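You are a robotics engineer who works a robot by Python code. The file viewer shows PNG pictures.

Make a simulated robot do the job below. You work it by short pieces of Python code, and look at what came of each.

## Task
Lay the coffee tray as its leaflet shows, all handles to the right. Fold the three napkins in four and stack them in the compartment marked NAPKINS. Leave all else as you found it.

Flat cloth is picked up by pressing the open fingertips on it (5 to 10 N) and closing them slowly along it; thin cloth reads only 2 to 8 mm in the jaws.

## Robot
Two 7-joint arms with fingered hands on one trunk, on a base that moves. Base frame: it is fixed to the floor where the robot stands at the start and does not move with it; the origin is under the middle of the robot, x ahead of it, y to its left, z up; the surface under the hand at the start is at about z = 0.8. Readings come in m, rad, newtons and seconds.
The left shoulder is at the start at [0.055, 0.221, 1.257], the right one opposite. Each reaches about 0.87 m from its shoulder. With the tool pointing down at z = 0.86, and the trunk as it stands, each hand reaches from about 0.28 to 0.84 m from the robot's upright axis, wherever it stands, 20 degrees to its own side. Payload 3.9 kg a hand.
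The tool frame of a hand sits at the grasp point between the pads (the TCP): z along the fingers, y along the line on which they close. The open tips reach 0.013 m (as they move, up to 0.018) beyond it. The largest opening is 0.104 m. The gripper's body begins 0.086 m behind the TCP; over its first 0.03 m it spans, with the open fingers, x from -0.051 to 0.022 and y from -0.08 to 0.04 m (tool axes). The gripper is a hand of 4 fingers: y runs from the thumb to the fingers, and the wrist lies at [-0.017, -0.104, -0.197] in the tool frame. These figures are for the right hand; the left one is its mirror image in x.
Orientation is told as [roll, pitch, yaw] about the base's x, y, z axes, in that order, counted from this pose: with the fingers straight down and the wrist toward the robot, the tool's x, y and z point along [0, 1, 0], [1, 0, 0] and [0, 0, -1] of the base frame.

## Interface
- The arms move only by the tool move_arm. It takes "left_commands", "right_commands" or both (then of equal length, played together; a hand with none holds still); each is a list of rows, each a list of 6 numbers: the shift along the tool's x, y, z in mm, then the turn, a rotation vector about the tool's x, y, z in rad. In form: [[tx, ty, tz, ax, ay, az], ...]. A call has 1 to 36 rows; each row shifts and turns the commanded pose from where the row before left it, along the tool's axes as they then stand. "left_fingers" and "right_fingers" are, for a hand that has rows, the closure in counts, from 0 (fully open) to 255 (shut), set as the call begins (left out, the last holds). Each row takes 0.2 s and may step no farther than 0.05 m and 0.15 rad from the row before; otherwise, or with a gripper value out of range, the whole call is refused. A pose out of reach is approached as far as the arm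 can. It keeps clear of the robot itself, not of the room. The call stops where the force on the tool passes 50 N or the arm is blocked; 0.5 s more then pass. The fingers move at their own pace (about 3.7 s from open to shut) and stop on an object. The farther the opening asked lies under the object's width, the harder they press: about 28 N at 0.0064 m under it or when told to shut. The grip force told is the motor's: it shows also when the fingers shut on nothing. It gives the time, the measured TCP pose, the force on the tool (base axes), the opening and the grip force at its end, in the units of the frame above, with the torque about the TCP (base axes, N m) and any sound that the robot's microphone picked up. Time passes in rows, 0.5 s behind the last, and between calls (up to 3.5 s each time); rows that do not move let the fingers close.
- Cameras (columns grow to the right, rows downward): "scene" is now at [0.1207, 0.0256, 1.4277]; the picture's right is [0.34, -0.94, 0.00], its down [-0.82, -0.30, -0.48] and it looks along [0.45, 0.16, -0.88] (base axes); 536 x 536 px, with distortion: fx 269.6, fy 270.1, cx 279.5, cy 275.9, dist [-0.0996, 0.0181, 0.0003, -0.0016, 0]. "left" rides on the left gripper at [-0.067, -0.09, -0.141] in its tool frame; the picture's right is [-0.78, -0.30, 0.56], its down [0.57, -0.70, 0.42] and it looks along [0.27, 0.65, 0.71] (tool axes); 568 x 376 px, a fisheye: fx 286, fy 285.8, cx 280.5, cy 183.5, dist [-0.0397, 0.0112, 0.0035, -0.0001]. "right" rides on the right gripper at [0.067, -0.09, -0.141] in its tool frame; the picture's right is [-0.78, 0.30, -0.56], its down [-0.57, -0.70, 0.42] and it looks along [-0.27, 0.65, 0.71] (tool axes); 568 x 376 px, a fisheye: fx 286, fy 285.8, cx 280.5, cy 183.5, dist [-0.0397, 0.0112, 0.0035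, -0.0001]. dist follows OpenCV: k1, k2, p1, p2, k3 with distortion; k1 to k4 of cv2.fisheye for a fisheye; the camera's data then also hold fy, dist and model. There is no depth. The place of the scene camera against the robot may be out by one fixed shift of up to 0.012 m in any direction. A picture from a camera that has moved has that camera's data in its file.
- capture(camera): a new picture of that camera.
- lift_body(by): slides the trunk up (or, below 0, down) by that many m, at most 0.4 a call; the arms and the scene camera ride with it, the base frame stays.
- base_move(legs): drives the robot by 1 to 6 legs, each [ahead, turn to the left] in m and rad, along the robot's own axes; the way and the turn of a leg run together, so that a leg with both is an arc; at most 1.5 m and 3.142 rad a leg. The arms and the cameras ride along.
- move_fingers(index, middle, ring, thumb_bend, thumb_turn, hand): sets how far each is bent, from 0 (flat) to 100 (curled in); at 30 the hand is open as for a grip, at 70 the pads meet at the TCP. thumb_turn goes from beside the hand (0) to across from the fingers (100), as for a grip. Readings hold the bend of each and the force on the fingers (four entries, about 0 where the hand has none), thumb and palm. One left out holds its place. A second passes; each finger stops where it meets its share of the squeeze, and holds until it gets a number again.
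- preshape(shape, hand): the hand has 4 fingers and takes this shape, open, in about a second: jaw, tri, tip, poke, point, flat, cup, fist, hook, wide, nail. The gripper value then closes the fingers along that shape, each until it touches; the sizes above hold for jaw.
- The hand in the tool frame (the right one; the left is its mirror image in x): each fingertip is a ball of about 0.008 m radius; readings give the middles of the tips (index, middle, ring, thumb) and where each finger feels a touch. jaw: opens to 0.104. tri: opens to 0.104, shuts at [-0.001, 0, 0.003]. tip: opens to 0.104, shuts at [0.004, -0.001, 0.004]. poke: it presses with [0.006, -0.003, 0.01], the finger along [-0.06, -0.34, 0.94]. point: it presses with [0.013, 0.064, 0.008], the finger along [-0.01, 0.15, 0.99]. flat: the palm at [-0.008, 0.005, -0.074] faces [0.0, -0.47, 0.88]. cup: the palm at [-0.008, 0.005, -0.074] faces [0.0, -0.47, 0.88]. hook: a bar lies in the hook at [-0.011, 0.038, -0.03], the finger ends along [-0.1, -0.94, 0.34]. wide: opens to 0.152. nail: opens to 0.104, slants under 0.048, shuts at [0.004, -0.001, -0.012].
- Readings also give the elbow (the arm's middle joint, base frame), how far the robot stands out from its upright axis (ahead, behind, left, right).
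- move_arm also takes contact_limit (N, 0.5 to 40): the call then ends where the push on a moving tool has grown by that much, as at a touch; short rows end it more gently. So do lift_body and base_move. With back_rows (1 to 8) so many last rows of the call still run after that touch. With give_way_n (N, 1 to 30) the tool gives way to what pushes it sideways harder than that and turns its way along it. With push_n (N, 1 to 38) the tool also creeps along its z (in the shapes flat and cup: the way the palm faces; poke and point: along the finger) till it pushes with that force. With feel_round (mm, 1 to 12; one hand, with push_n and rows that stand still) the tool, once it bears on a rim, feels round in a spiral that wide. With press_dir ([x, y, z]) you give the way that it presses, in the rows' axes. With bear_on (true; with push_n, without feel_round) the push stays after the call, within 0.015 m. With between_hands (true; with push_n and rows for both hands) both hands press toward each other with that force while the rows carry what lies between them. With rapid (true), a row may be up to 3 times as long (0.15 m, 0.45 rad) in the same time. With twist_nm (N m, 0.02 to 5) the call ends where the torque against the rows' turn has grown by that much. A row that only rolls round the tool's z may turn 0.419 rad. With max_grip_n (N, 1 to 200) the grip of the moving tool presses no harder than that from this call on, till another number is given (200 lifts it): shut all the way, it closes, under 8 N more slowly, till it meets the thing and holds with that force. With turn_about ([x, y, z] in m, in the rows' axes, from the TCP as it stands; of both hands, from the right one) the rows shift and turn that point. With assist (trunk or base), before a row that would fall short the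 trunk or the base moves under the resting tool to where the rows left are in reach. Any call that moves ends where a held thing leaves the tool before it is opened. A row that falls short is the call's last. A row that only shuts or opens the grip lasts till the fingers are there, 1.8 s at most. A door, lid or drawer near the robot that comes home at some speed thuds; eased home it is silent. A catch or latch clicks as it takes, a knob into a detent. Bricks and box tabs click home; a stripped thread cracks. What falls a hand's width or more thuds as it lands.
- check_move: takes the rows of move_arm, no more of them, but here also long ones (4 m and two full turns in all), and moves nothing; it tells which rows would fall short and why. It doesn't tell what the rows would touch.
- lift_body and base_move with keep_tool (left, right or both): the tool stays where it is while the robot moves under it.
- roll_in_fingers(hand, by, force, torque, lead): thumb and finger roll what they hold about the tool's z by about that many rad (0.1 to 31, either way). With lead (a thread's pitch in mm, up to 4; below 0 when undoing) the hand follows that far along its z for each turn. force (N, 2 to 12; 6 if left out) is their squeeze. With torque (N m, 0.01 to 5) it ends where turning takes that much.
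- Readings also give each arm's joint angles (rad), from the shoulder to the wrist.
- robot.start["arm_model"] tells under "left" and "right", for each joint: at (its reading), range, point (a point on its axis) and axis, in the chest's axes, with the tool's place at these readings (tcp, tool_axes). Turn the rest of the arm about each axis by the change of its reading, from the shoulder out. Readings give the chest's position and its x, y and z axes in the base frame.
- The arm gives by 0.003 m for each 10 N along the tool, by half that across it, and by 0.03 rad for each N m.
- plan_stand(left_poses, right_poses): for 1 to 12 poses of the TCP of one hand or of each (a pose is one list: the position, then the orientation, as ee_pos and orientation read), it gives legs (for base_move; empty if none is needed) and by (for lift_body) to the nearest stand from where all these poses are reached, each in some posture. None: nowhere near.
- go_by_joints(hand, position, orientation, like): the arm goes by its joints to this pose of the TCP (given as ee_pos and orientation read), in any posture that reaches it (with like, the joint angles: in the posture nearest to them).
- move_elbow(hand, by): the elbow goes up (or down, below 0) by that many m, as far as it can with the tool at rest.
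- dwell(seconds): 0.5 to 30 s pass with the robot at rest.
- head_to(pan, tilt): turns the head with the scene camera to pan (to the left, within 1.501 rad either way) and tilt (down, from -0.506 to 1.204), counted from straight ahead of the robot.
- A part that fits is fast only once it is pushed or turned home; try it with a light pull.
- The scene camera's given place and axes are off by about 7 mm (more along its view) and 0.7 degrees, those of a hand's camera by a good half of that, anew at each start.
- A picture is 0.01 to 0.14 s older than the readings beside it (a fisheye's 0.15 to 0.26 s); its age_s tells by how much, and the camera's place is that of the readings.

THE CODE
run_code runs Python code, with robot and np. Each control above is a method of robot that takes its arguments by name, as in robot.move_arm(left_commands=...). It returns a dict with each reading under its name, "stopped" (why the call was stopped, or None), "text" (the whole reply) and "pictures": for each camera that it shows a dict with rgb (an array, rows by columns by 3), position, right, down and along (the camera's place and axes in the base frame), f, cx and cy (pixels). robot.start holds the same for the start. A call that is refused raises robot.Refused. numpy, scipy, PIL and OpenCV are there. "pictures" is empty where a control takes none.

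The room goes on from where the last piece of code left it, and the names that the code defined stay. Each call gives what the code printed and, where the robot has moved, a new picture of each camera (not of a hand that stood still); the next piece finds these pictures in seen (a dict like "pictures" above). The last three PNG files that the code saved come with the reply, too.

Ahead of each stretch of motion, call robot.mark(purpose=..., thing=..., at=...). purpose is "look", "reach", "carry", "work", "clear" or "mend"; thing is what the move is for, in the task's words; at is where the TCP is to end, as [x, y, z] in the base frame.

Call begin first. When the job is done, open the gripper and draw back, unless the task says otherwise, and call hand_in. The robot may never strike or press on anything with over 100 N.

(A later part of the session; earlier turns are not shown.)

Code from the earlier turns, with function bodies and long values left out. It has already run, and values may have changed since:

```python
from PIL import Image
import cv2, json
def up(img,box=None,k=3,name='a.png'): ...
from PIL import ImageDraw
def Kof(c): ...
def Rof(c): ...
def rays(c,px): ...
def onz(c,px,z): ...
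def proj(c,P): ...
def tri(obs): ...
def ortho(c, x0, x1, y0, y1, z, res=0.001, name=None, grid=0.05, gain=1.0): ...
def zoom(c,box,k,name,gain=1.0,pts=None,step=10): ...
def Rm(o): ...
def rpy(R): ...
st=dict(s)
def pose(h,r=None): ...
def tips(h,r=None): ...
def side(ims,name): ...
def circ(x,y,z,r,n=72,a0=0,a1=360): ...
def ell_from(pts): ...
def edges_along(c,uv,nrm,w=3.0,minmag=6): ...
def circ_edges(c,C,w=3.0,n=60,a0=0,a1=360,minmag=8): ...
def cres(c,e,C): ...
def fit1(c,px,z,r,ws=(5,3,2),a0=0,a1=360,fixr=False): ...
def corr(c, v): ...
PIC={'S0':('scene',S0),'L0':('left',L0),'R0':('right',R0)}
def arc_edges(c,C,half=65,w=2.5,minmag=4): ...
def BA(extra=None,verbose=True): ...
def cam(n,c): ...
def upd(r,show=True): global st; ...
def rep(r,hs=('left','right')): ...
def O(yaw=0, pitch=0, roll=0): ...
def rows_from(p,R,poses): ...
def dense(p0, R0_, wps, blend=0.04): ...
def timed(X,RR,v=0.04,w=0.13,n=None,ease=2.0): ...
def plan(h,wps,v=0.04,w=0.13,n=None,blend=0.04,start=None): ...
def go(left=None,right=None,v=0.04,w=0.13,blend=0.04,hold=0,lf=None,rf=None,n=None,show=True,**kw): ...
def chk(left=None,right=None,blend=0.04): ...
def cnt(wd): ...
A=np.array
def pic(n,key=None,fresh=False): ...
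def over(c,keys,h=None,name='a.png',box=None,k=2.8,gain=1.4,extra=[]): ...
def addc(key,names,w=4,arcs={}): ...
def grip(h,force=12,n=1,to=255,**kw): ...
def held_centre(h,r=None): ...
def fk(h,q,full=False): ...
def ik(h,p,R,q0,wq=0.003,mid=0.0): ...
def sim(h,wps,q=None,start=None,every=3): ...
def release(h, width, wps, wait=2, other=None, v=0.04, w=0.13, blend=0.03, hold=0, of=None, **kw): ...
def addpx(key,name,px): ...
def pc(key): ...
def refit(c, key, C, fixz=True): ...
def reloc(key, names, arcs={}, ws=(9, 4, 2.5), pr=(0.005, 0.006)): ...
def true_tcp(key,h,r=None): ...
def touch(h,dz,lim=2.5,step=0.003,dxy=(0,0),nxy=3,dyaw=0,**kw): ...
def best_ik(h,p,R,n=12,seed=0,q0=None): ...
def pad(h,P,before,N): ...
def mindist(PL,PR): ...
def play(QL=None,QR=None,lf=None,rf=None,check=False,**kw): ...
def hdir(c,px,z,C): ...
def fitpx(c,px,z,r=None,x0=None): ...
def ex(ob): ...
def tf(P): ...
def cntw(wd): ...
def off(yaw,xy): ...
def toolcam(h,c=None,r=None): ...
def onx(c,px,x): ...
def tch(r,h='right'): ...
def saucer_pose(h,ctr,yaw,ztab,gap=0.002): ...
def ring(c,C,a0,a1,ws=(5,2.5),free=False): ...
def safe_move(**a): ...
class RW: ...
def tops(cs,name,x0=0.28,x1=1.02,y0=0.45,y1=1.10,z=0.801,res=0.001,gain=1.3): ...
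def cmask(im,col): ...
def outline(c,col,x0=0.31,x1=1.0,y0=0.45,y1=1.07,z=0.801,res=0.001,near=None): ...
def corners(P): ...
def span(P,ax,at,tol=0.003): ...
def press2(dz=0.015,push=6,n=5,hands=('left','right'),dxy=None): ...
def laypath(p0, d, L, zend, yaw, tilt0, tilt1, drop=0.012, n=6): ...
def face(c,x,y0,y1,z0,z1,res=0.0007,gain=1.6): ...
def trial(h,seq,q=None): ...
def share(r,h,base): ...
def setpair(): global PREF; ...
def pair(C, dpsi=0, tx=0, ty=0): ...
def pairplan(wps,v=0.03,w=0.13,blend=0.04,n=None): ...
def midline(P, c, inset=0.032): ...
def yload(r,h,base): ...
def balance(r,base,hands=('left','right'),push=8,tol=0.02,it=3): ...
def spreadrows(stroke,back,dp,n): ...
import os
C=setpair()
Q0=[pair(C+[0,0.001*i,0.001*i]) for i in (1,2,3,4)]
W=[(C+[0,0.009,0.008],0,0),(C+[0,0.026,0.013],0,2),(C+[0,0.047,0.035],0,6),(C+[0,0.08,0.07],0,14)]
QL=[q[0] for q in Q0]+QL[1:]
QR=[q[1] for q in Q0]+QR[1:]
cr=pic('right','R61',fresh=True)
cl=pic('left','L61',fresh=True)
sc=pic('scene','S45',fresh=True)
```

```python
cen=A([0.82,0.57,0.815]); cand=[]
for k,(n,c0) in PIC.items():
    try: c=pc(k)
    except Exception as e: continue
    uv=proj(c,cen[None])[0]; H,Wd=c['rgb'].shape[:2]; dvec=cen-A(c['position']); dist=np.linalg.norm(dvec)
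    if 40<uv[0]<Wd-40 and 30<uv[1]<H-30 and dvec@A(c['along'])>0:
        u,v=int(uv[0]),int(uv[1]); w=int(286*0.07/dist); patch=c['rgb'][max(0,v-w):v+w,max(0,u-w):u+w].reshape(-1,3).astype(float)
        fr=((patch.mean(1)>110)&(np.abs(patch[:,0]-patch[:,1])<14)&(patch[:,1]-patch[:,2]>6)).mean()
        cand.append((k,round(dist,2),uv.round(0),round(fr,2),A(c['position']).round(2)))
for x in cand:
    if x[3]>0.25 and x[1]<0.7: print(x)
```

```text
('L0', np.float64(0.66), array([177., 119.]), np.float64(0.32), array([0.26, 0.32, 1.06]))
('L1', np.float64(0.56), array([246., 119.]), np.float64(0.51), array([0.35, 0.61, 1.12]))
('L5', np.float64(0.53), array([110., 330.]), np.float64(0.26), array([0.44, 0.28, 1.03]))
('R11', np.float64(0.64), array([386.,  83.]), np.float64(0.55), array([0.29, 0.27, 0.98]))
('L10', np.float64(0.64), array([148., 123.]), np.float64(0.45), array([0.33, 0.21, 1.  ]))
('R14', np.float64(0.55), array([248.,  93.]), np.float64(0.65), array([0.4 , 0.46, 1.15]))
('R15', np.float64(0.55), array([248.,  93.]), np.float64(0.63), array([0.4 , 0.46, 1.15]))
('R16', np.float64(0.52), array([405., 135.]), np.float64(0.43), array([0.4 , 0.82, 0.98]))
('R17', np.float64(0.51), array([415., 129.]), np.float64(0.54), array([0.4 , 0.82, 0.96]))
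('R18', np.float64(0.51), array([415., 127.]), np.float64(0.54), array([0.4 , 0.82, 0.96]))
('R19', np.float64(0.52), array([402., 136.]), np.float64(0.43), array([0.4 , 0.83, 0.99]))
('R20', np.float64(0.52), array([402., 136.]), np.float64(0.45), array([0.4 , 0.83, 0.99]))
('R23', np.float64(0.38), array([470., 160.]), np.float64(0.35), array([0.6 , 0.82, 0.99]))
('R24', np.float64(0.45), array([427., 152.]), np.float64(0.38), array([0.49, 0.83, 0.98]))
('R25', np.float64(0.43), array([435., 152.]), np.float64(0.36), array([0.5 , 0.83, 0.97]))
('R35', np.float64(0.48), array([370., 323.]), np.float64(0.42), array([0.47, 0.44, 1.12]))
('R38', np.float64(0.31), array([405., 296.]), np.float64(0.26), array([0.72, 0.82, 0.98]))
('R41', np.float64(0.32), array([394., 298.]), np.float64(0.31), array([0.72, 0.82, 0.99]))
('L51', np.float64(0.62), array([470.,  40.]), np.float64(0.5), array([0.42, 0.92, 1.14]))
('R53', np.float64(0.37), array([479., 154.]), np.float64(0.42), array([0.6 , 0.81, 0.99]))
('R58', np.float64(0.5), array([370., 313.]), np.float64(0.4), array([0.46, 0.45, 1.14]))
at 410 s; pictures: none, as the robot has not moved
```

```python
def view(c,P,half=0.14,n=480,gain=1.0,pts=None):
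    # a virtual pinhole view centred on P, upright
    o=A(c['position']); f=P-o; D=np.linalg.norm(f); f=f/D; rt=np.cross(f,[0,0,1]); rt/=np.linalg.norm(rt); dn=np.cross(f,rt)
    s=np.linspace(-half,half,n); U,V=np.meshgrid(s,s); W=P+U[...,None]*rt+V[...,None]*dn
    uv=proj(c,W.reshape(-1,3)).reshape(n,n,2).astype(np.float32)
    im=cv2.remap(c['rgb'],uv[...,0],uv[...,1],cv2.INTER_LANCZOS4)
    if gain!=1: im=np.clip(255*(im/255.)**(1/gain),0,255).astype(np.uint8)
    I=Image.fromarray(im); Dr=ImageDraw.Draw(I)
    for t in range(0,n,40): Dr.line([(t,0),(t,5)],fill='yellow'); Dr.text((t+1,5),str(t),fill='yellow'); Dr.line([(0,t),(5,t)],fill='yellow'); Dr.text((6,t-4),str(t),fill='yellow')
    if pts is not None:
        for k,q in pts.items():
            d_=A(q)-o; d_=d_*D/(d_@f); x=((d_@rt)/half+1)/2*(n-1); y=((d_@dn)/half+1)/2*(n-1); Dr.ellipse([x-2,y-2,x+2,y+2],fill='red'); Dr.text((x+3,y+2),k,fill='red')
    return I,uv
def grid(ims,cols,name):
    w,h=ims[0].size; rows=(len(ims)+cols-1)//cols; G=Image.new('RGB',(w*cols,h*rows))
    for i,I in enumerate(ims): G.paste(I,((i%cols)*w,(i//cols)*h))
    G.save(name)
VK=['R14','R58','L51','R53','R41','S5']; VW={k:view(pc(k),cen,0.13,480) for k in VK}
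grid([VW[k][0] for k in VK],3,'a.png')
```

```text
at 410 s; pictures: a.png
```

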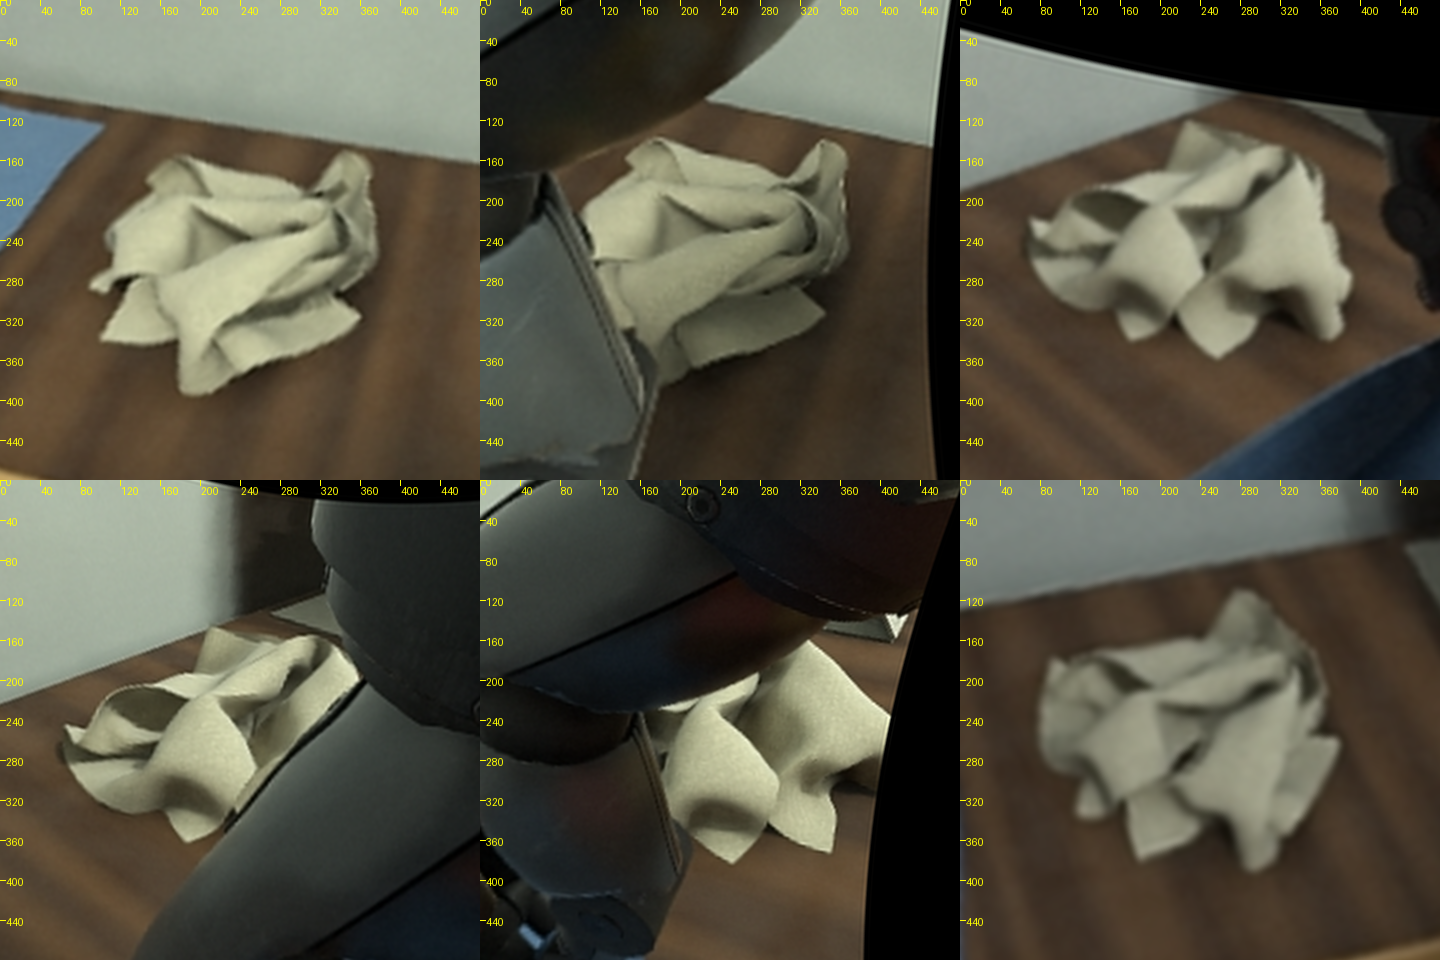

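```python
def vp(k,x,y): return tuple(VW[k][1][int(round(y)),int(round(x))])
def T3(**kw): 
    X,e=tri([(pc(k),vp(k,*p)) for k,p in kw.items()]); return X.round(4),np.round(e,1)
print('A',T3(R14=(101,340),L51=(257,358),R41=(351,372),S5=(181,380)))
print('B',T3(R14=(361,317),R58=(345,313),S5=(379,259)))
print('D',T3(R14=(90,288),L51=(172,340),R41=(255,383),R53=(188,362)))
print('C',T3(R14=(190,393),L51=(372,338),S5=(295,391)))
print('E',T3(R14=(347,152),R58=(345,141),L51=(227,121),R53=(210,148),S5=(280,110)))
print('F',T3(R14=(147,183),R58=(146,158),L51=(70,217),R53=(65,245),S5=(90,178)))
ims=[]
for k in ('R14','R58','S5'):
    ortho(pc(k),0.70,0.88,0.46,0.66,0.801,0.0004,'_t.png',grid=0.02); ims.append(Image.open('_t.png').copy())
os.remove('_t.png'); side(ims,'a.png')
```

```text
A (array([0.7451, 0.6242, 0.7991]), array([1.6, 2.5, 3. , 0.5]))
B (array([0.7893, 0.5003, 0.806 ]), array([2.5, 2.5, 0.4]))
D (array([0.7836, 0.645 , 0.7972]), array([1.2, 3.1, 3.3, 1.5]))
C (array([0.7214, 0.5698, 0.799 ]), array([1.7, 1.8, 1. ]))
E (array([0.8828, 0.5258, 0.8444]), array([2.2, 2.8, 2.1, 3.1, 0.4]))
F (array([0.8725, 0.6411, 0.8228]), array([6.8, 3.5, 4.8, 2.7, 2.9]))
at 410 s; pictures: a.png
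```

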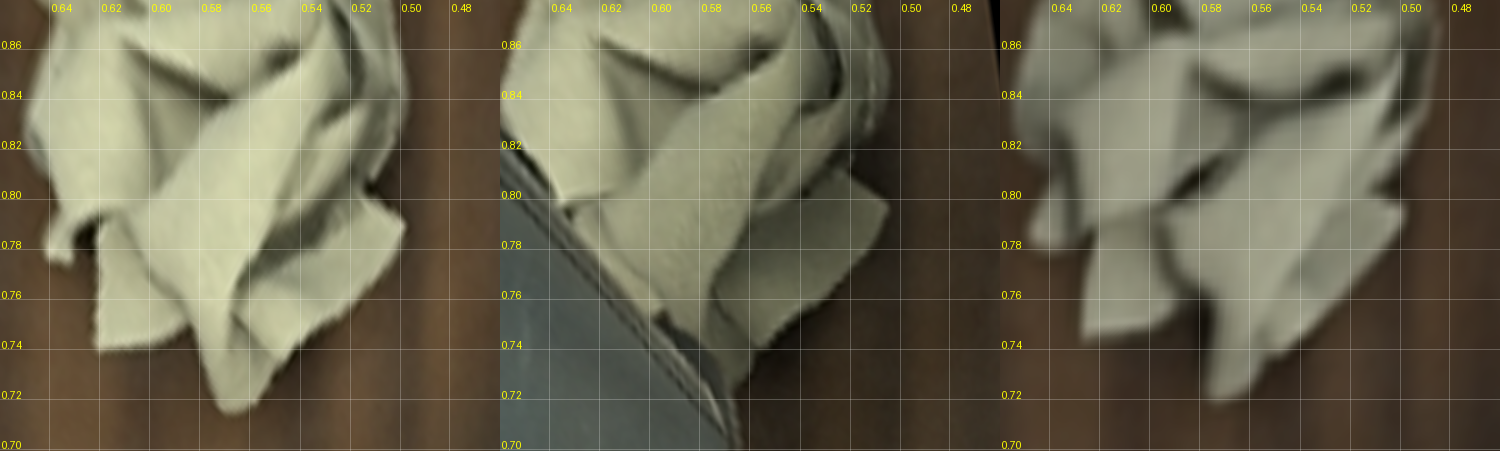

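```python
yA=-12; nA=A([np.cos(np.radians(yA)),np.sin(np.radians(yA))])
PA=A([0.745,0.612])+nA*0.016
wl=[(A([0.50,0.725,0.935]),O(-70,-6)),(A([0.66,0.68,0.945]),O(-30,-2)),(A([*(PA-nA*0.008),0.935]),O(yA,-0.7))]
wr=[(A([0.60,0.63,0.95]),O(80,6)),(A([0.66,0.50,0.985]),O(60,2)),(A([0.68,0.44,0.99]),O(50,0))]
N=max(len(plan('left',wl)),len(plan('right',wr)))
print(N,mindist(plan('left',wl,n=N),plan('right',wr,n=N)))
sim('right',wr,every=4); sim('left',wl,every=4)
rr=chk(left=wl,right=wr)
print(robot.plan_stand(left_poses=[[*PA,0.813,0,0,np.radians(yA)]],right_poses=[[0.783,0.53,0.812,0,0,np.radians(49)]])['text'])
```

```text
14 [0.09 0.09 0.08 0.07 0.06 0.05 0.06 0.07 0.09 0.11 0.13 0.15 0.15 0.16]
0 [0.535 0.709 0.922] [-1. 10. 87.] [ 0.66  0.77 -0.85  2.04  1.19 -1.31 -0.42] 0.0 [0.32 0.37 1.1 ]
4 [0.612 0.604 0.957] [-0.  5. 76.] [ 0.71  1.   -0.73  1.86  1.49 -1.2  -0.55] 0.0 [0.31 0.33 1.15]
8 [0.669 0.474 0.987] [-0.  1. 56.] [ 0.67  1.16 -0.6   1.67  1.62 -1.11 -0.54] 0.0 [0.28 0.3  1.18]
10 [0.68 0.44 0.99] [ 0.  0. 50.] [ 0.66  1.18 -0.57  1.61  1.63 -1.08 -0.53] 0.0 [0.28 0.29 1.19]
0 [0.443 0.712 0.922] [  1. -11. -90.] [ 0.71  0.95 -1.19  2.29  1.08 -0.7  -0.17] 0.0 [0.33 1.18 1.13]
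4 [0.523 0.718 0.936] [ -0.  -5. -64.] [ 0.66  0.81 -1.06  2.18  0.76 -0.93  0.3 ] 0.0 [0.33 1.15 1.1 ]
8 [0.633 0.687 0.943] [ -0.  -3. -37.] [ 0.82  0.52 -1.05  1.8   0.53 -1.12  0.73] 0.0 [0.38 1.07 1.09]
12 [0.745 0.616 0.936] [ -0.  -1. -13.] [ 1.17  0.11 -1.17  1.01  0.56 -1.08  1.04] 0.0 [0.42 0.93 1.15]
13 [0.753 0.61  0.935] [  0.  -1. -12.] [ 1.21  0.07 -1.21  0.93  0.6  -1.05  1.07] 0.0 [0.42 0.91 1.16]
14 every row is in reach
left fingertips at the last pose, as now bent (base frame): [[0.776, 0.594, 0.931], [0.78, 0.613, 0.931], [0.751, 0.639, 0.989], [0.726, 0.614, 0.932]]
right fingertips at the last pose, as now bent (base frame): [[0.69, 0.465, 0.985], [0.706, 0.453, 0.985], [0.699, 0.415, 1.043], [0.664, 0.42, 0.986]]
legs: [[0.0, -0.321], [0.2372, 0.0], [0.0, 0.321]]
by: 0.0
at 410 s; pictures: scene
```

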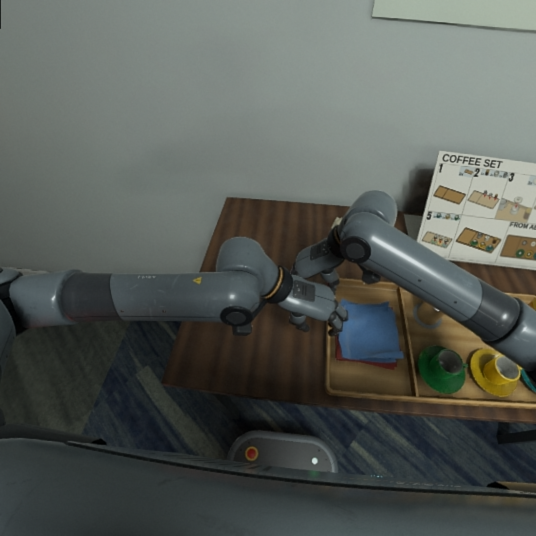

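```python
wr=[(A([0.60,0.67,0.945]),O(84,7)),(A([0.66,0.52,0.985]),O(62,2)),(A([0.68,0.44,0.995]),O(50,0))]
PL=plan('left',wl); PR=plan('right',wr); N=len(PL)+4
QL=pad('left',PL,4,N); QR=pad('right',plan('right',wr,n=N-5),0,N)
print(N,mindist(QL,QR))
rr=play(QL,QR,check=True)
```

```text
18 [0.1  0.11 0.14 0.16 0.18 0.18 0.18 0.19 0.19 0.2  0.21 0.21 0.21 0.19 0.18 0.17 0.16 0.16]
every row is in reach
left fingertips at the last pose, as now bent (base frame): [[0.776, 0.594, 0.931], [0.78, 0.613, 0.931], [0.751, 0.639, 0.989], [0.726, 0.614, 0.932]]
right fingertips at the last pose, as now bent (base frame): [[0.69, 0.465, 0.99], [0.706, 0.452, 0.99], [0.699, 0.415, 1.048], [0.664, 0.42, 0.991]]
at 410 s; pictures: scene
```

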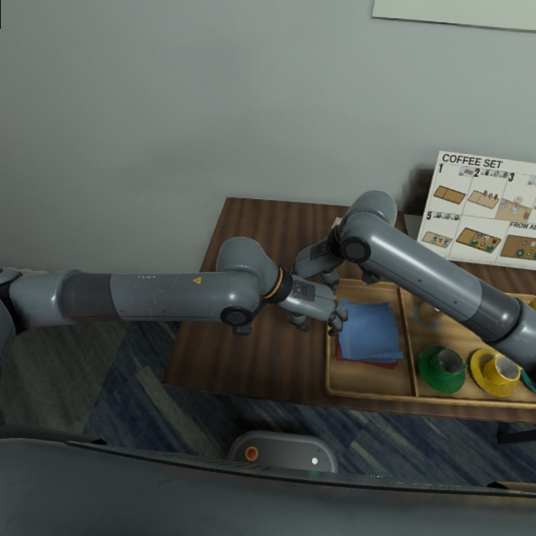

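```python
robot.mark(purpose='reach',thing='beige napkin, left corner',at=[*PA.tolist(),0.813])
r=play(QL,QR)
cr=pic('right','R62',fresh=True); cl=pic('left','L62',fresh=True); sc=pic('scene','S46',fresh=True)
r=upd(robot.lift_body(by=-0.075))
cr=pic('right','R63',fresh=True); cl=pic('left','L63',fresh=True); sc=pic('scene','S47',fresh=True)
VK=['L62','R62','L63','R63']; VW.update({k:view(pc(k),A([0.80,0.575,0.81]),0.13,600) for k in VK})
grid([VW[k][0] for k in VK],2,'a.png')
```

```text
t 414.3 stopped: None
  left [0.7523 0.6079 0.9346] [ -0.1  -0.6 -12.2] F [-0.2, 0.2, 0.1] w 0.0349 g 0.0 ff [0.1, 0.1, 0.0, 0.1, 0.0, 0.0] el [0.4121, 0.902, 1.1411]
  right [0.6808 0.4395 0.9943] [ 0.2  0.1 50.1] F [0.6, -0.5, 0.2] w 0.0334 g 0.1 ff [0.0, 0.0, 0.0, 0.1, 0.0, 0.1] el [0.2801, 0.3128, 1.141]
  > left joints allow a turn about the tool's z of: [0.873, -0.524]
  > right joints allow a turn about the tool's z of: [2.094, -1.396]
t 415.7 stopped: None
  left [0.7523 0.608  0.8608] [ -0.1  -0.7 -12.3] F [0.2, 0.2, 0.1] w 0.0349 g 0.1 ff [0.1, 0.1, 0.0, 0.0, 0.0, 0.1] el [0.414, 0.9039, 1.0681]
  right [0.6801 0.4399 0.9199] [ 0.1  0.1 50.1] F [0.2, -0.3, 0.1] w 0.0334 g 0.0 ff [0.1, 0.0, 0.1, 0.0, 0.0, 0.0] el [0.2788, 0.31, 1.07]
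at 416 s; pictures: scene, right, left, a.png
```

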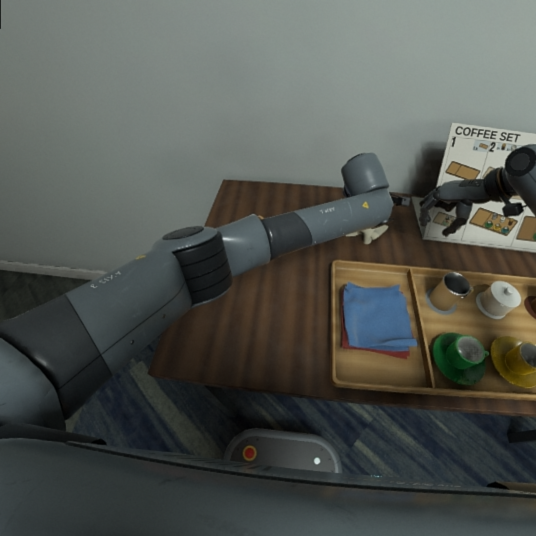

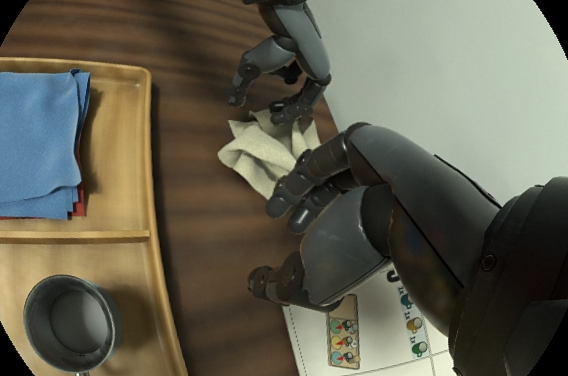

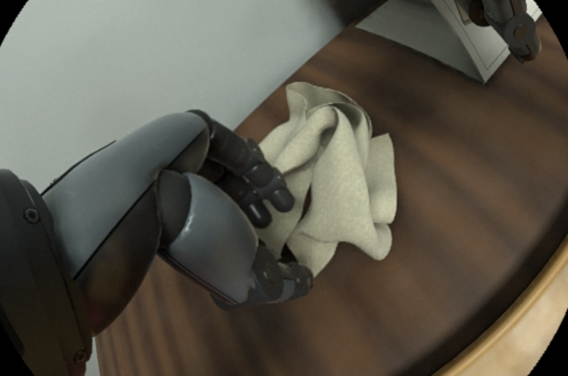

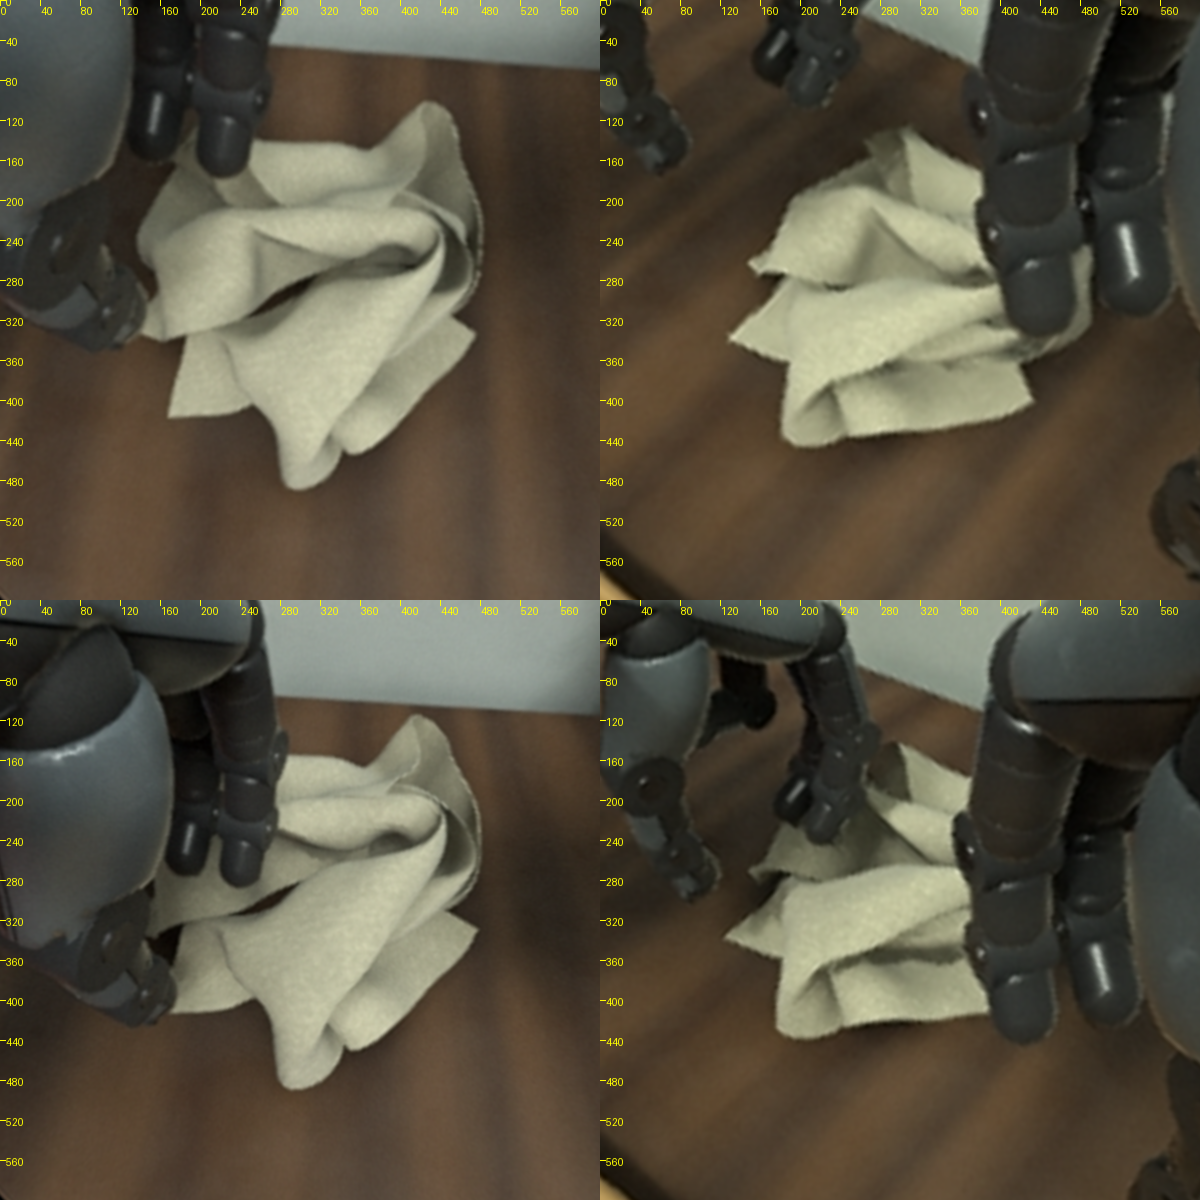

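```python
print('A',onz(pc('L62'),vp('L62',168,416),0.802),T3(L62=(168,416),R62=(129,338)))
print('A edge end',onz(pc('L62'),vp('L62',250,406),0.802),onz(pc('L62'),vp('L62',186,340),0.802))
print('C shoulder',T3(L62=(222,348),L63=(220,334)),T3(L62=(222,348),R62=(186,290)))
print('B',T3(L62=(476,335),R62=(434,401)),onz(pc('R62'),vp('R62',434,401),0.804))
print('D',T3(L62=(165,338),R62=(160,273)))
ims=[]
for k in ('L62','L63'):
    ortho(pc(k),0.70,0.84,0.55,0.68,0.802,0.00025,'_t.png',grid=0.01); ims.append(Image.open('_t.png').copy())
os.remove('_t.png'); side(ims,'a.png')
p,R=pose('left'); print((p+A(st['left_fingertips'])@R.T).round(4))
```

```text
A [0.7464 0.6252 0.802 ] (array([0.7451, 0.625 , 0.8037]), array([0.6, 0.4]))
A edge end [0.753  0.5922 0.802 ] [0.7811 0.623  0.802 ]
C shoulder (array([0.7641, 0.6018, 0.8329]), array([0.3, 0.5])) (array([0.7607, 0.6018, 0.837 ]), array([1.5, 1. ]))
B (array([0.7869, 0.5   , 0.8117]), array([0.2, 0.1])) [0.7917 0.5021 0.804 ]
D (array([0.7721, 0.6281, 0.8194]), array([1. , 0.7]))
[[0.7761 0.5933 0.8576]
 [0.7796 0.6137 0.8565]
 [0.7507 0.639  0.9141]
 [0.726  0.6143 0.8564]]
at 416 s; pictures: a.png
```

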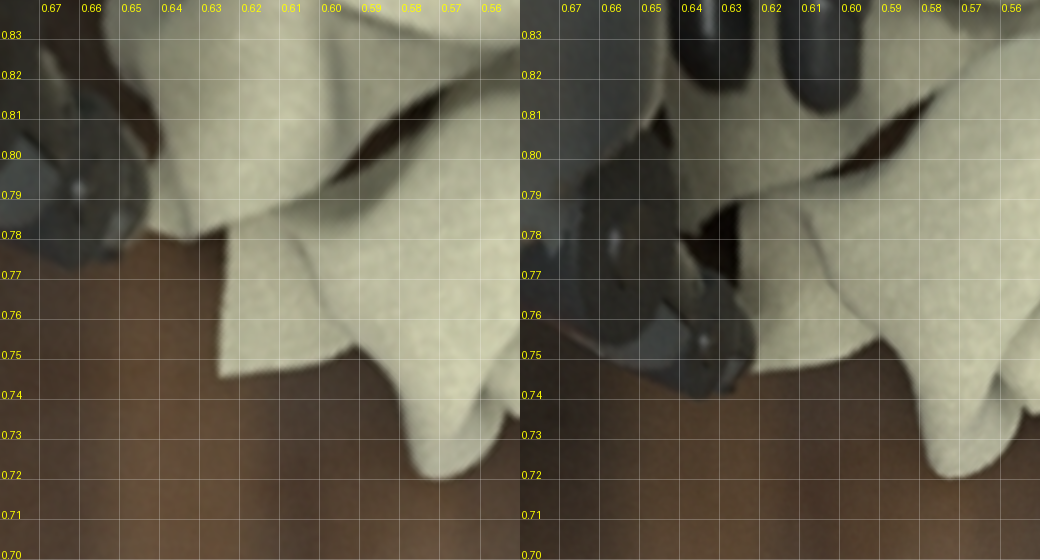

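```python
Rd=O(-6,6,3)
idx=A(st['left_fingertips'][0]); tip=A([0.759,0.6145]); T=np.r_[tip-(Rd@idx)[:2],0.826]
print(T,(T+A(st['left_fingertips'])@Rd.T).round(4))
wl=[(T+[-0.003,0.001,0.02],Rd),(T,Rd)]
r=go(left=wl,n=4,blend=0.01)
cl=pic('left','L64',fresh=True); cr=pic('right','R64',fresh=True)
VK=['L64','R64']; VW.update({k:view(pc(k),A([0.77,0.61,0.81]),0.08,600) for k in VK})
grid([VW[k][0] for k in VK],2,'a.png')
```

```text
[0.7344 0.6262 0.826 ] [[0.759  0.6145 0.8193]
 [0.7603 0.6352 0.8194]
 [0.7355 0.6532 0.8815]
 [0.7072 0.6299 0.8248]]
t 416.9 stopped: None
  left [0.7345 0.6264 0.825 ] [ 2.9  6.  -6.2] F [-0.3, -0.3, 0.2] w 0.0349 g 0.0 ff [0.0, 0.0, 0.1, 0.0, 0.1, 0.0] el [0.4089, 0.892, 1.0669]
  right [0.6807 0.44   0.9189] [ 0.1  0.1 50.1] F [0.5, -0.1, 0.2] w 0.0334 g 0.1 ff [0.0, 0.0, 0.0, 0.0, 0.0, 0.0] el [0.2788, 0.31, 1.07]
  > left joints allow a turn about the tool's z of: [0.873, -0.349]
at 417 s; pictures: scene, left, a.png
```

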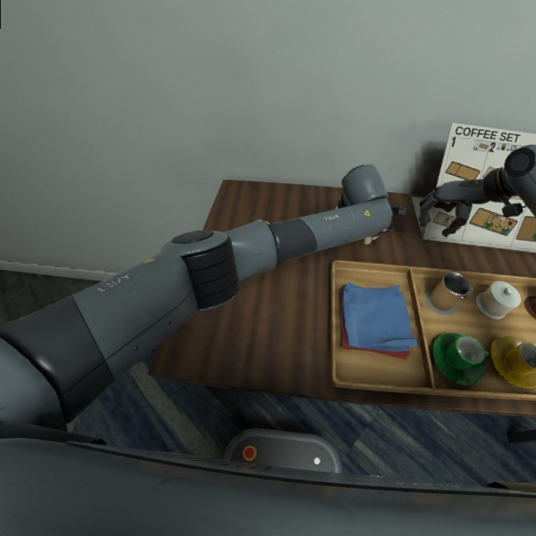

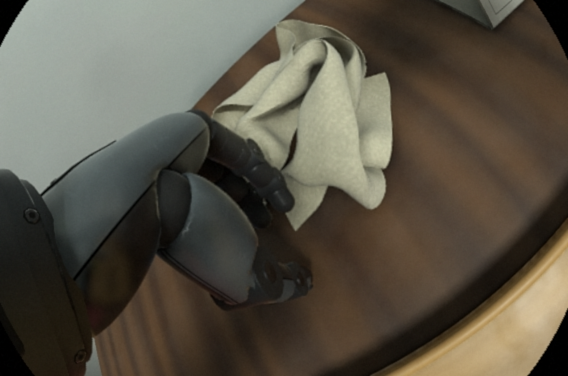

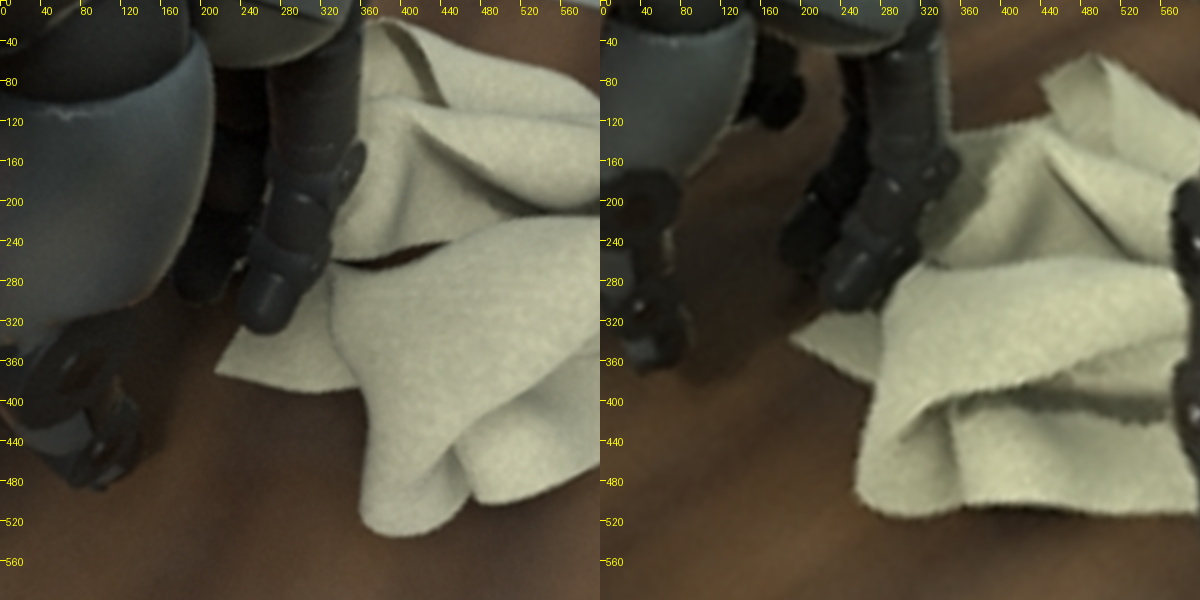

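```python
robot.mark(purpose='work',thing='beige napkin, left corner',at=[0.715,0.695,0.816])
p,R=pose('left'); R2=O(-6,6,5)
a=rows_from(p,R,[(p+[0.0005,-0.001,-0.006],R2)])+[[0.]*6]*3
r=upd(robot.move_arm(left_commands=a,push_n=3.5)); tch(r,'left')
p,R=pose('left')
P=[(p+A([-0.022,0.068,0])*f,R) for f in (0.06,0.17,0.31,0.46,0.61,0.76,0.9,1.0)]
r=play(QL=P,push_n=3.5); tch(r,'left')
cl=pic('left','L65',fresh=True); cr=pic('right','R65',fresh=True); sc=pic('scene','S48',fresh=True)
VK=['L65','R65']; VW.update({k:view(pc(k),A([0.78,0.61,0.81]),0.15,700) for k in VK})
grid([VW[k][0] for k in VK],2,'a.png')
```

```text
t 418.1 stopped: None
  left [0.735  0.6248 0.8185] [ 5.3  5.7 -6. ] F [0.3, 0.1, 3.6] w 0.0343 g 0.0 ff [0.1, 0.0, 0.0, 0.1, 0.0, 0.0] el [0.405, 0.8779, 1.0699]
  right [0.6802 0.4398 0.9189] [ 0.2  0.1 50.1] F [0.5, -0.1, 0.2] w 0.0334 g 0.2 ff [0.0, 0.0, 0.1, 0.1, 0.0, 0.1] el [0.2788, 0.31, 1.07]
  > left joints allow a turn about the tool's z of: [0.873, -0.175]
   tips [[-0.0094, 0.0245, 0.0043], [0.0114, 0.0254, 0.0046], [0.0298, -0.0075, -0.0535], [0.0006, -0.0271, 0.0041]] [56.0, 56.0, 95.0, 57.0, 100.0] []
t 420.2 stopped: None
  left [0.7121 0.6937 0.8177] [ 5.3  6.  -5.9] F [-0.5, -0.4, 0.8] w 0.0354 g 0.0 ff [0.0, 0.0, 0.0, 0.0, 0.0, 0.1] el [0.4071, 0.9719, 1.034]
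  right [0.6806 0.4401 0.9188] [ 0.2  0.1 50.1] F [0.5, 0.1, 0.4] w 0.0334 g 0.1 ff [0.0, 0.0, 0.0, 0.1, 0.0, 0.0] el [0.2788, 0.31, 1.07]
  > left joints allow a turn about the tool's z of: [1.396, -0.873]
   tips [[-0.0083, 0.0263, 0.0041], [0.0114, 0.0254, 0.0046], [0.0298, -0.0075, -0.0535], [0.0006, -0.0271, 0.0041]] [56.0, 56.0, 95.0, 57.0, 100.0] []
at 420 s; pictures: scene, left, a.png
```

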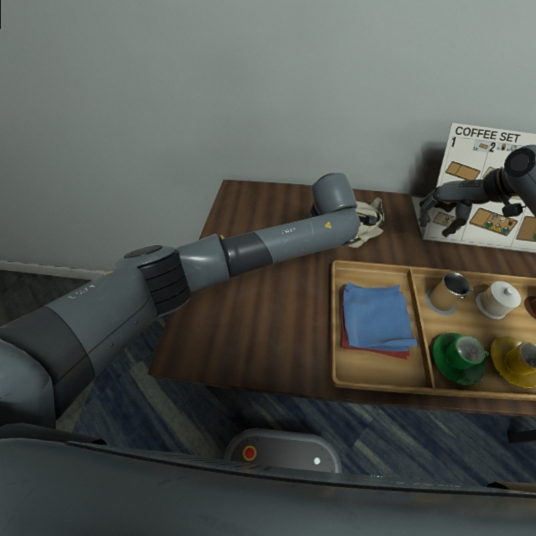

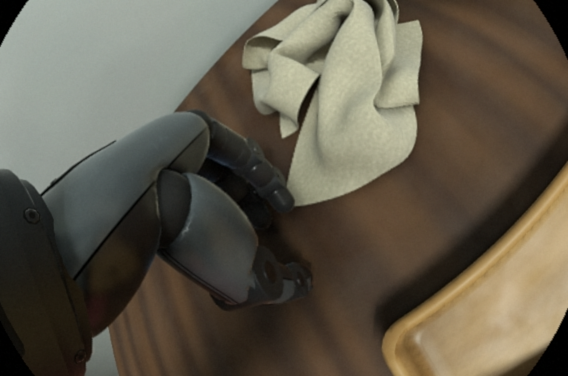

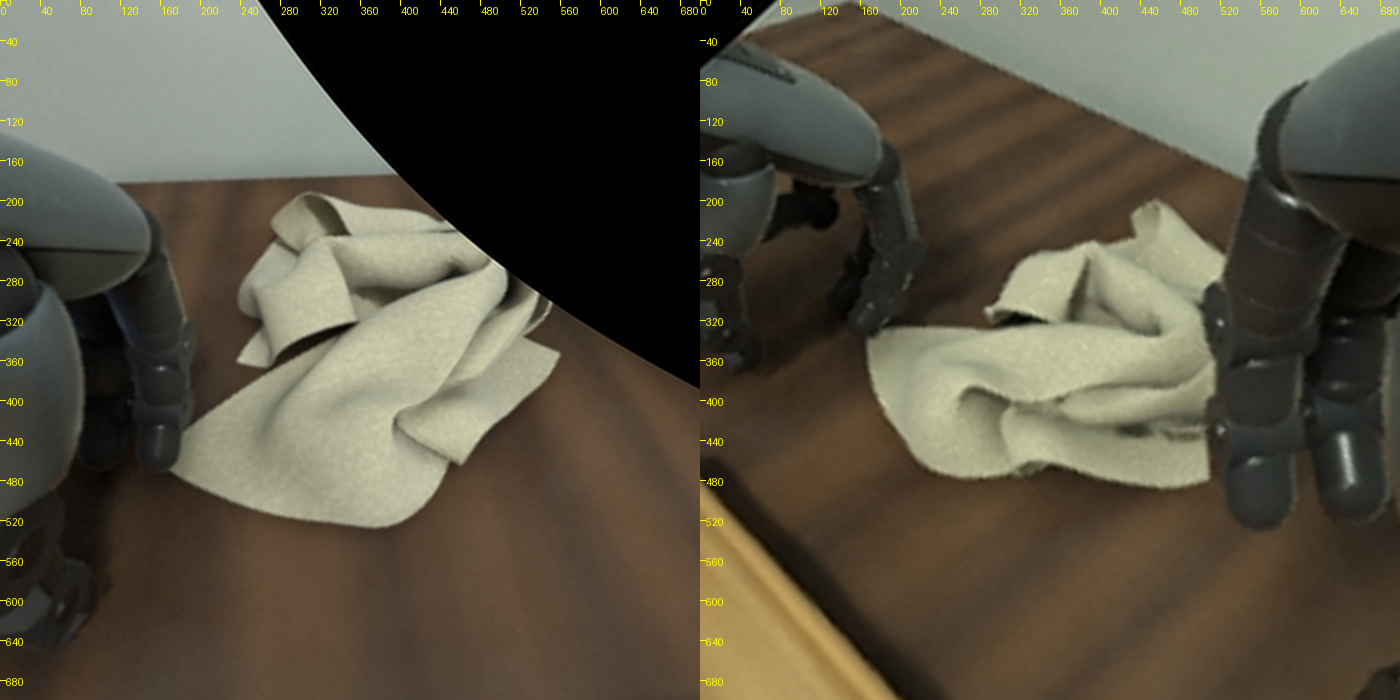

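```python
ims=[]
for k in ('L65','R65'):
    ortho(pc(k),0.66,0.86,0.48,0.72,0.802,0.00033,'_t.png',grid=0.02); ims.append(Image.open('_t.png').copy())
os.remove('_t.png'); side(ims,'a.png')
print('B',T3(L65=(560,353),R65=(510,481)))
print('hump',T3(L65=(395,415),R65=(265,388)))
```

```text
B (array([0.7707, 0.5186, 0.8065]), array([0.3, 0.2]))
hump (array([0.7255, 0.6015, 0.8321]), array([1.5, 0.7]))
at 420 s; pictures: a.png
```

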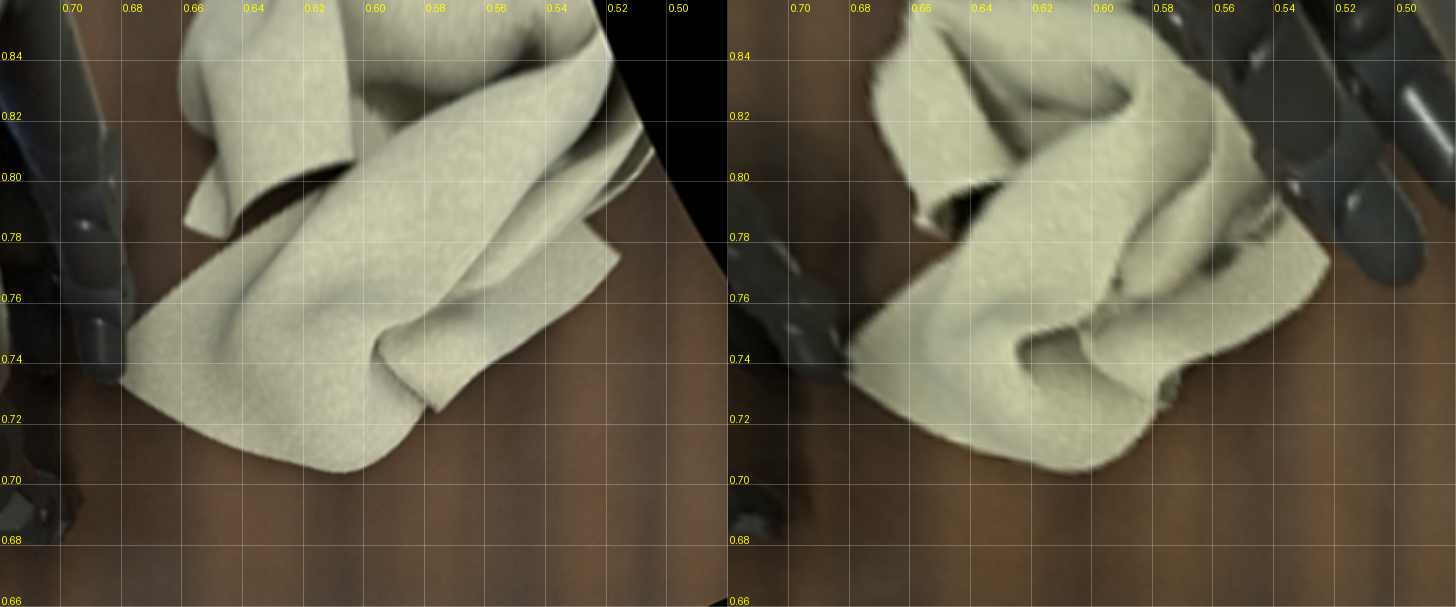

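```python
robot.mark(purpose='reach',thing='beige napkin, left corner',at=[0.739,0.649,0.813])
p,R=pose('left'); RA=O(-31,-0.6,0); nA=A([np.cos(np.radians(-31)),np.sin(np.radians(-31))])
PA=A([0.7235,0.6605])+nA*0.0195
wl=[(p+[0,0.002,0.032],O(-10,4,3)),(A([*PA,0.856]),RA),(A([*PA,0.838]),RA)]
r=go(left=wl,blend=0.015,v=0.03)
cl=pic('left','L66',fresh=True); cr=pic('right','R66',fresh=True)
p,R=pose('left'); T=p+A(st['left_fingertips'])@R.T; print(T.round(4))
pts={n:np.r_[q[:2],0.802] for n,q in zip('imrt',T) if n!='r'}
grid([view(pc(k),A([0.745,0.645,0.81]),0.08,600,pts=pts)[0] for k in ('L66','R66')],2,'a.png')
```

```text
t 422.0 stopped: None
  left [0.7414 0.6503 0.8381] [ -0.1  -0.8 -30.9] F [-0.3, -0.3, -0.5] w 0.0347 g 0.1 ff [0.0, 0.0, 0.0, 0.0, 0.0, 0.0] el [0.4142, 0.972, 1.0451]
  right [0.6806 0.4399 0.9187] [ 0.2  0.1 50.1] F [0.6, 0.0, 0.3] w 0.0334 g 0.0 ff [0.0, 0.0, 0.1, 0.0, 0.1, 0.0] el [0.2788, 0.31, 1.07]
  > left joints allow a turn about the tool's z of: [0.873, -1.047]
[[0.7598 0.6296 0.8344]
 [0.7691 0.647  0.8338]
 [0.7497 0.6802 0.8914]
 [0.7185 0.6647 0.8336]]
at 422 s; pictures: scene, left, a.png
```

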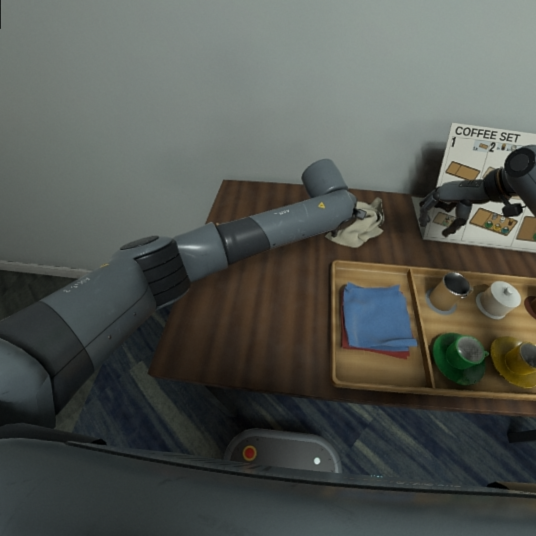

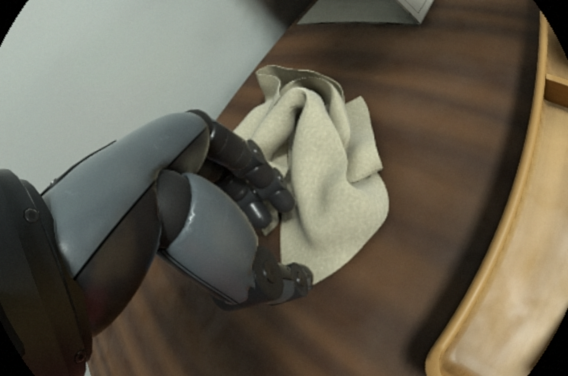

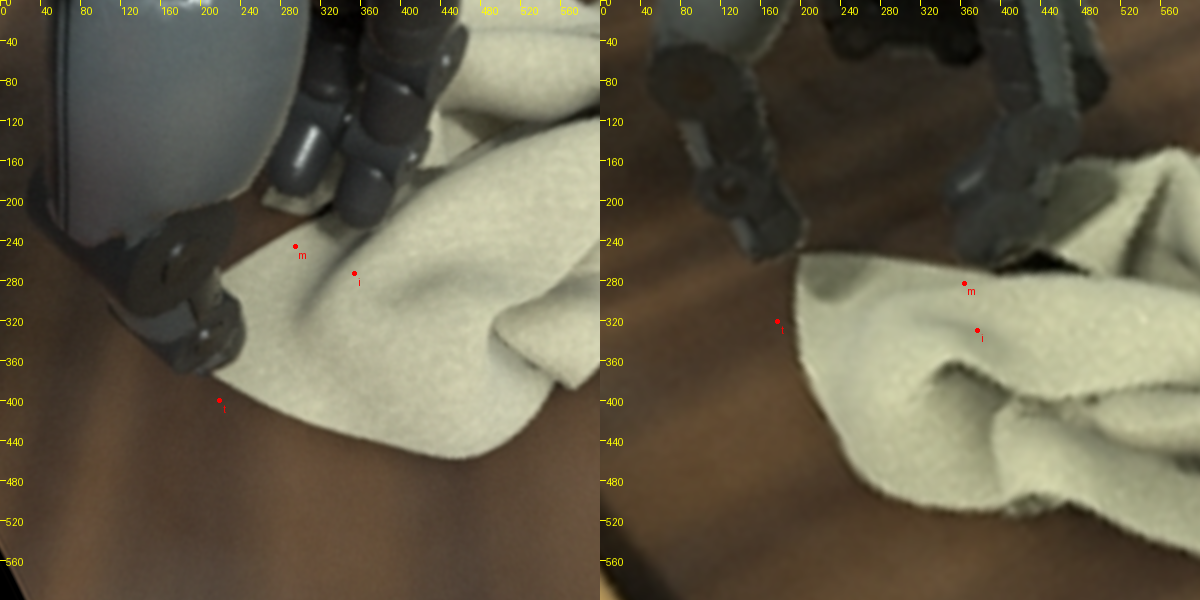

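```python
base=dict(st)
r=press2(dz=0.019,push=7,n=5,hands=('left',))
r,Y=balance(r,base,hands=('left',),push=7,tol=0.014); tch(r,'left')
cl=pic('left','L67',fresh=True)
if abs(Y['left'][0])<0.018:
    r=upd(robot.move_arm(left_commands=[[0.]*6]*3,left_fingers=cnt(0.018),push_n=7,max_grip_n=7)); print(yload(r,'left',base)); tch(r,'left')
cl2=pic('left','L68',fresh=True); cr=pic('right','R68',fresh=True)
grid([view(pc(k),A([0.745,0.645,0.81]),0.07,500)[0] for k in ('L67','L68','R68')],3,'a.png')
```

```text
t 423.8 stopped: None
  left [0.7409 0.6504 0.8141] [ -0.1  -0.8 -30.9] F [-0.3, 0.3, 7.2] w 0.0367 g 0.0 ff [0.0, 0.0, 0.0, 0.1, 5.9, 0.0] el [0.409, 0.965, 1.038]
  right [0.6796 0.4401 0.9194] [ 0.1  0.1 50.1] F [0.6, -0.2, 0.3] w 0.0334 g 0.1 ff [0.0, 0.0, 0.1, 0.1, 0.1, 0.0] el [0.2788, 0.31, 1.07]
  > left joints allow a turn about the tool's z of: [0.698, -1.047]
   tips [[-0.0091, 0.0255, 0.0029], [0.0114, 0.0254, 0.0046], [0.0298, -0.0075, -0.0535], [0.0006, -0.0271, 0.0041]] [57.0, 56.0, 95.0, 56.0, 100.0] ['left_touch: [-, -, -, [-0.0035, -0.0307, 0.0127]]']
{'left': (np.float64(-0.03), np.float64(7.7))}
{'left': (np.float64(-0.0045), np.float64(7.5))}
   tips [[-0.0083, 0.025, 0.0044], [0.0114, 0.0254, 0.0046], [0.0298, -0.0075, -0.0535], [0.0006, -0.0271, 0.0041]] [56.0, 56.0, 95.0, 56.0, 100.0] ['left_touch: [-, -, -, [-0.0041, -0.0309, 0.0135]]']
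t 426.3 stopped: None
  left [0.7412 0.6496 0.8129] [ -0.4  -0.7 -30.9] F [0.6, 0.1, 6.9] w 0.0151 g 1.2 ff [0.0, 0.0, 0.1, 0.0, 0.2, 0.1] el [0.4091, 0.9641, 1.0381]
  right [0.6798 0.4398 0.9194] [ 0.1  0.1 50.1] F [0.4, -0.1, 0.2] w 0.0334 g 0.1 ff [0.0, 0.0, 0.0, 0.0, 0.0, 0.0] el [0.2788, 0.31, 1.07]
  > left joints allow a turn about the tool's z of: [0.698, -1.047]
(np.float64(0.002633358108112724), np.float64(7.398117811176241))
   tips [[-0.0079, 0.0127, 0.0033], [0.0117, 0.0126, 0.0033], [0.0295, -0.0067, -0.0609], [-0.001, -0.0119, 0.0008]] [68.0, 67.0, 100.0, 64.0, 100.0] []
at 426 s; pictures: scene, left, a.png
```

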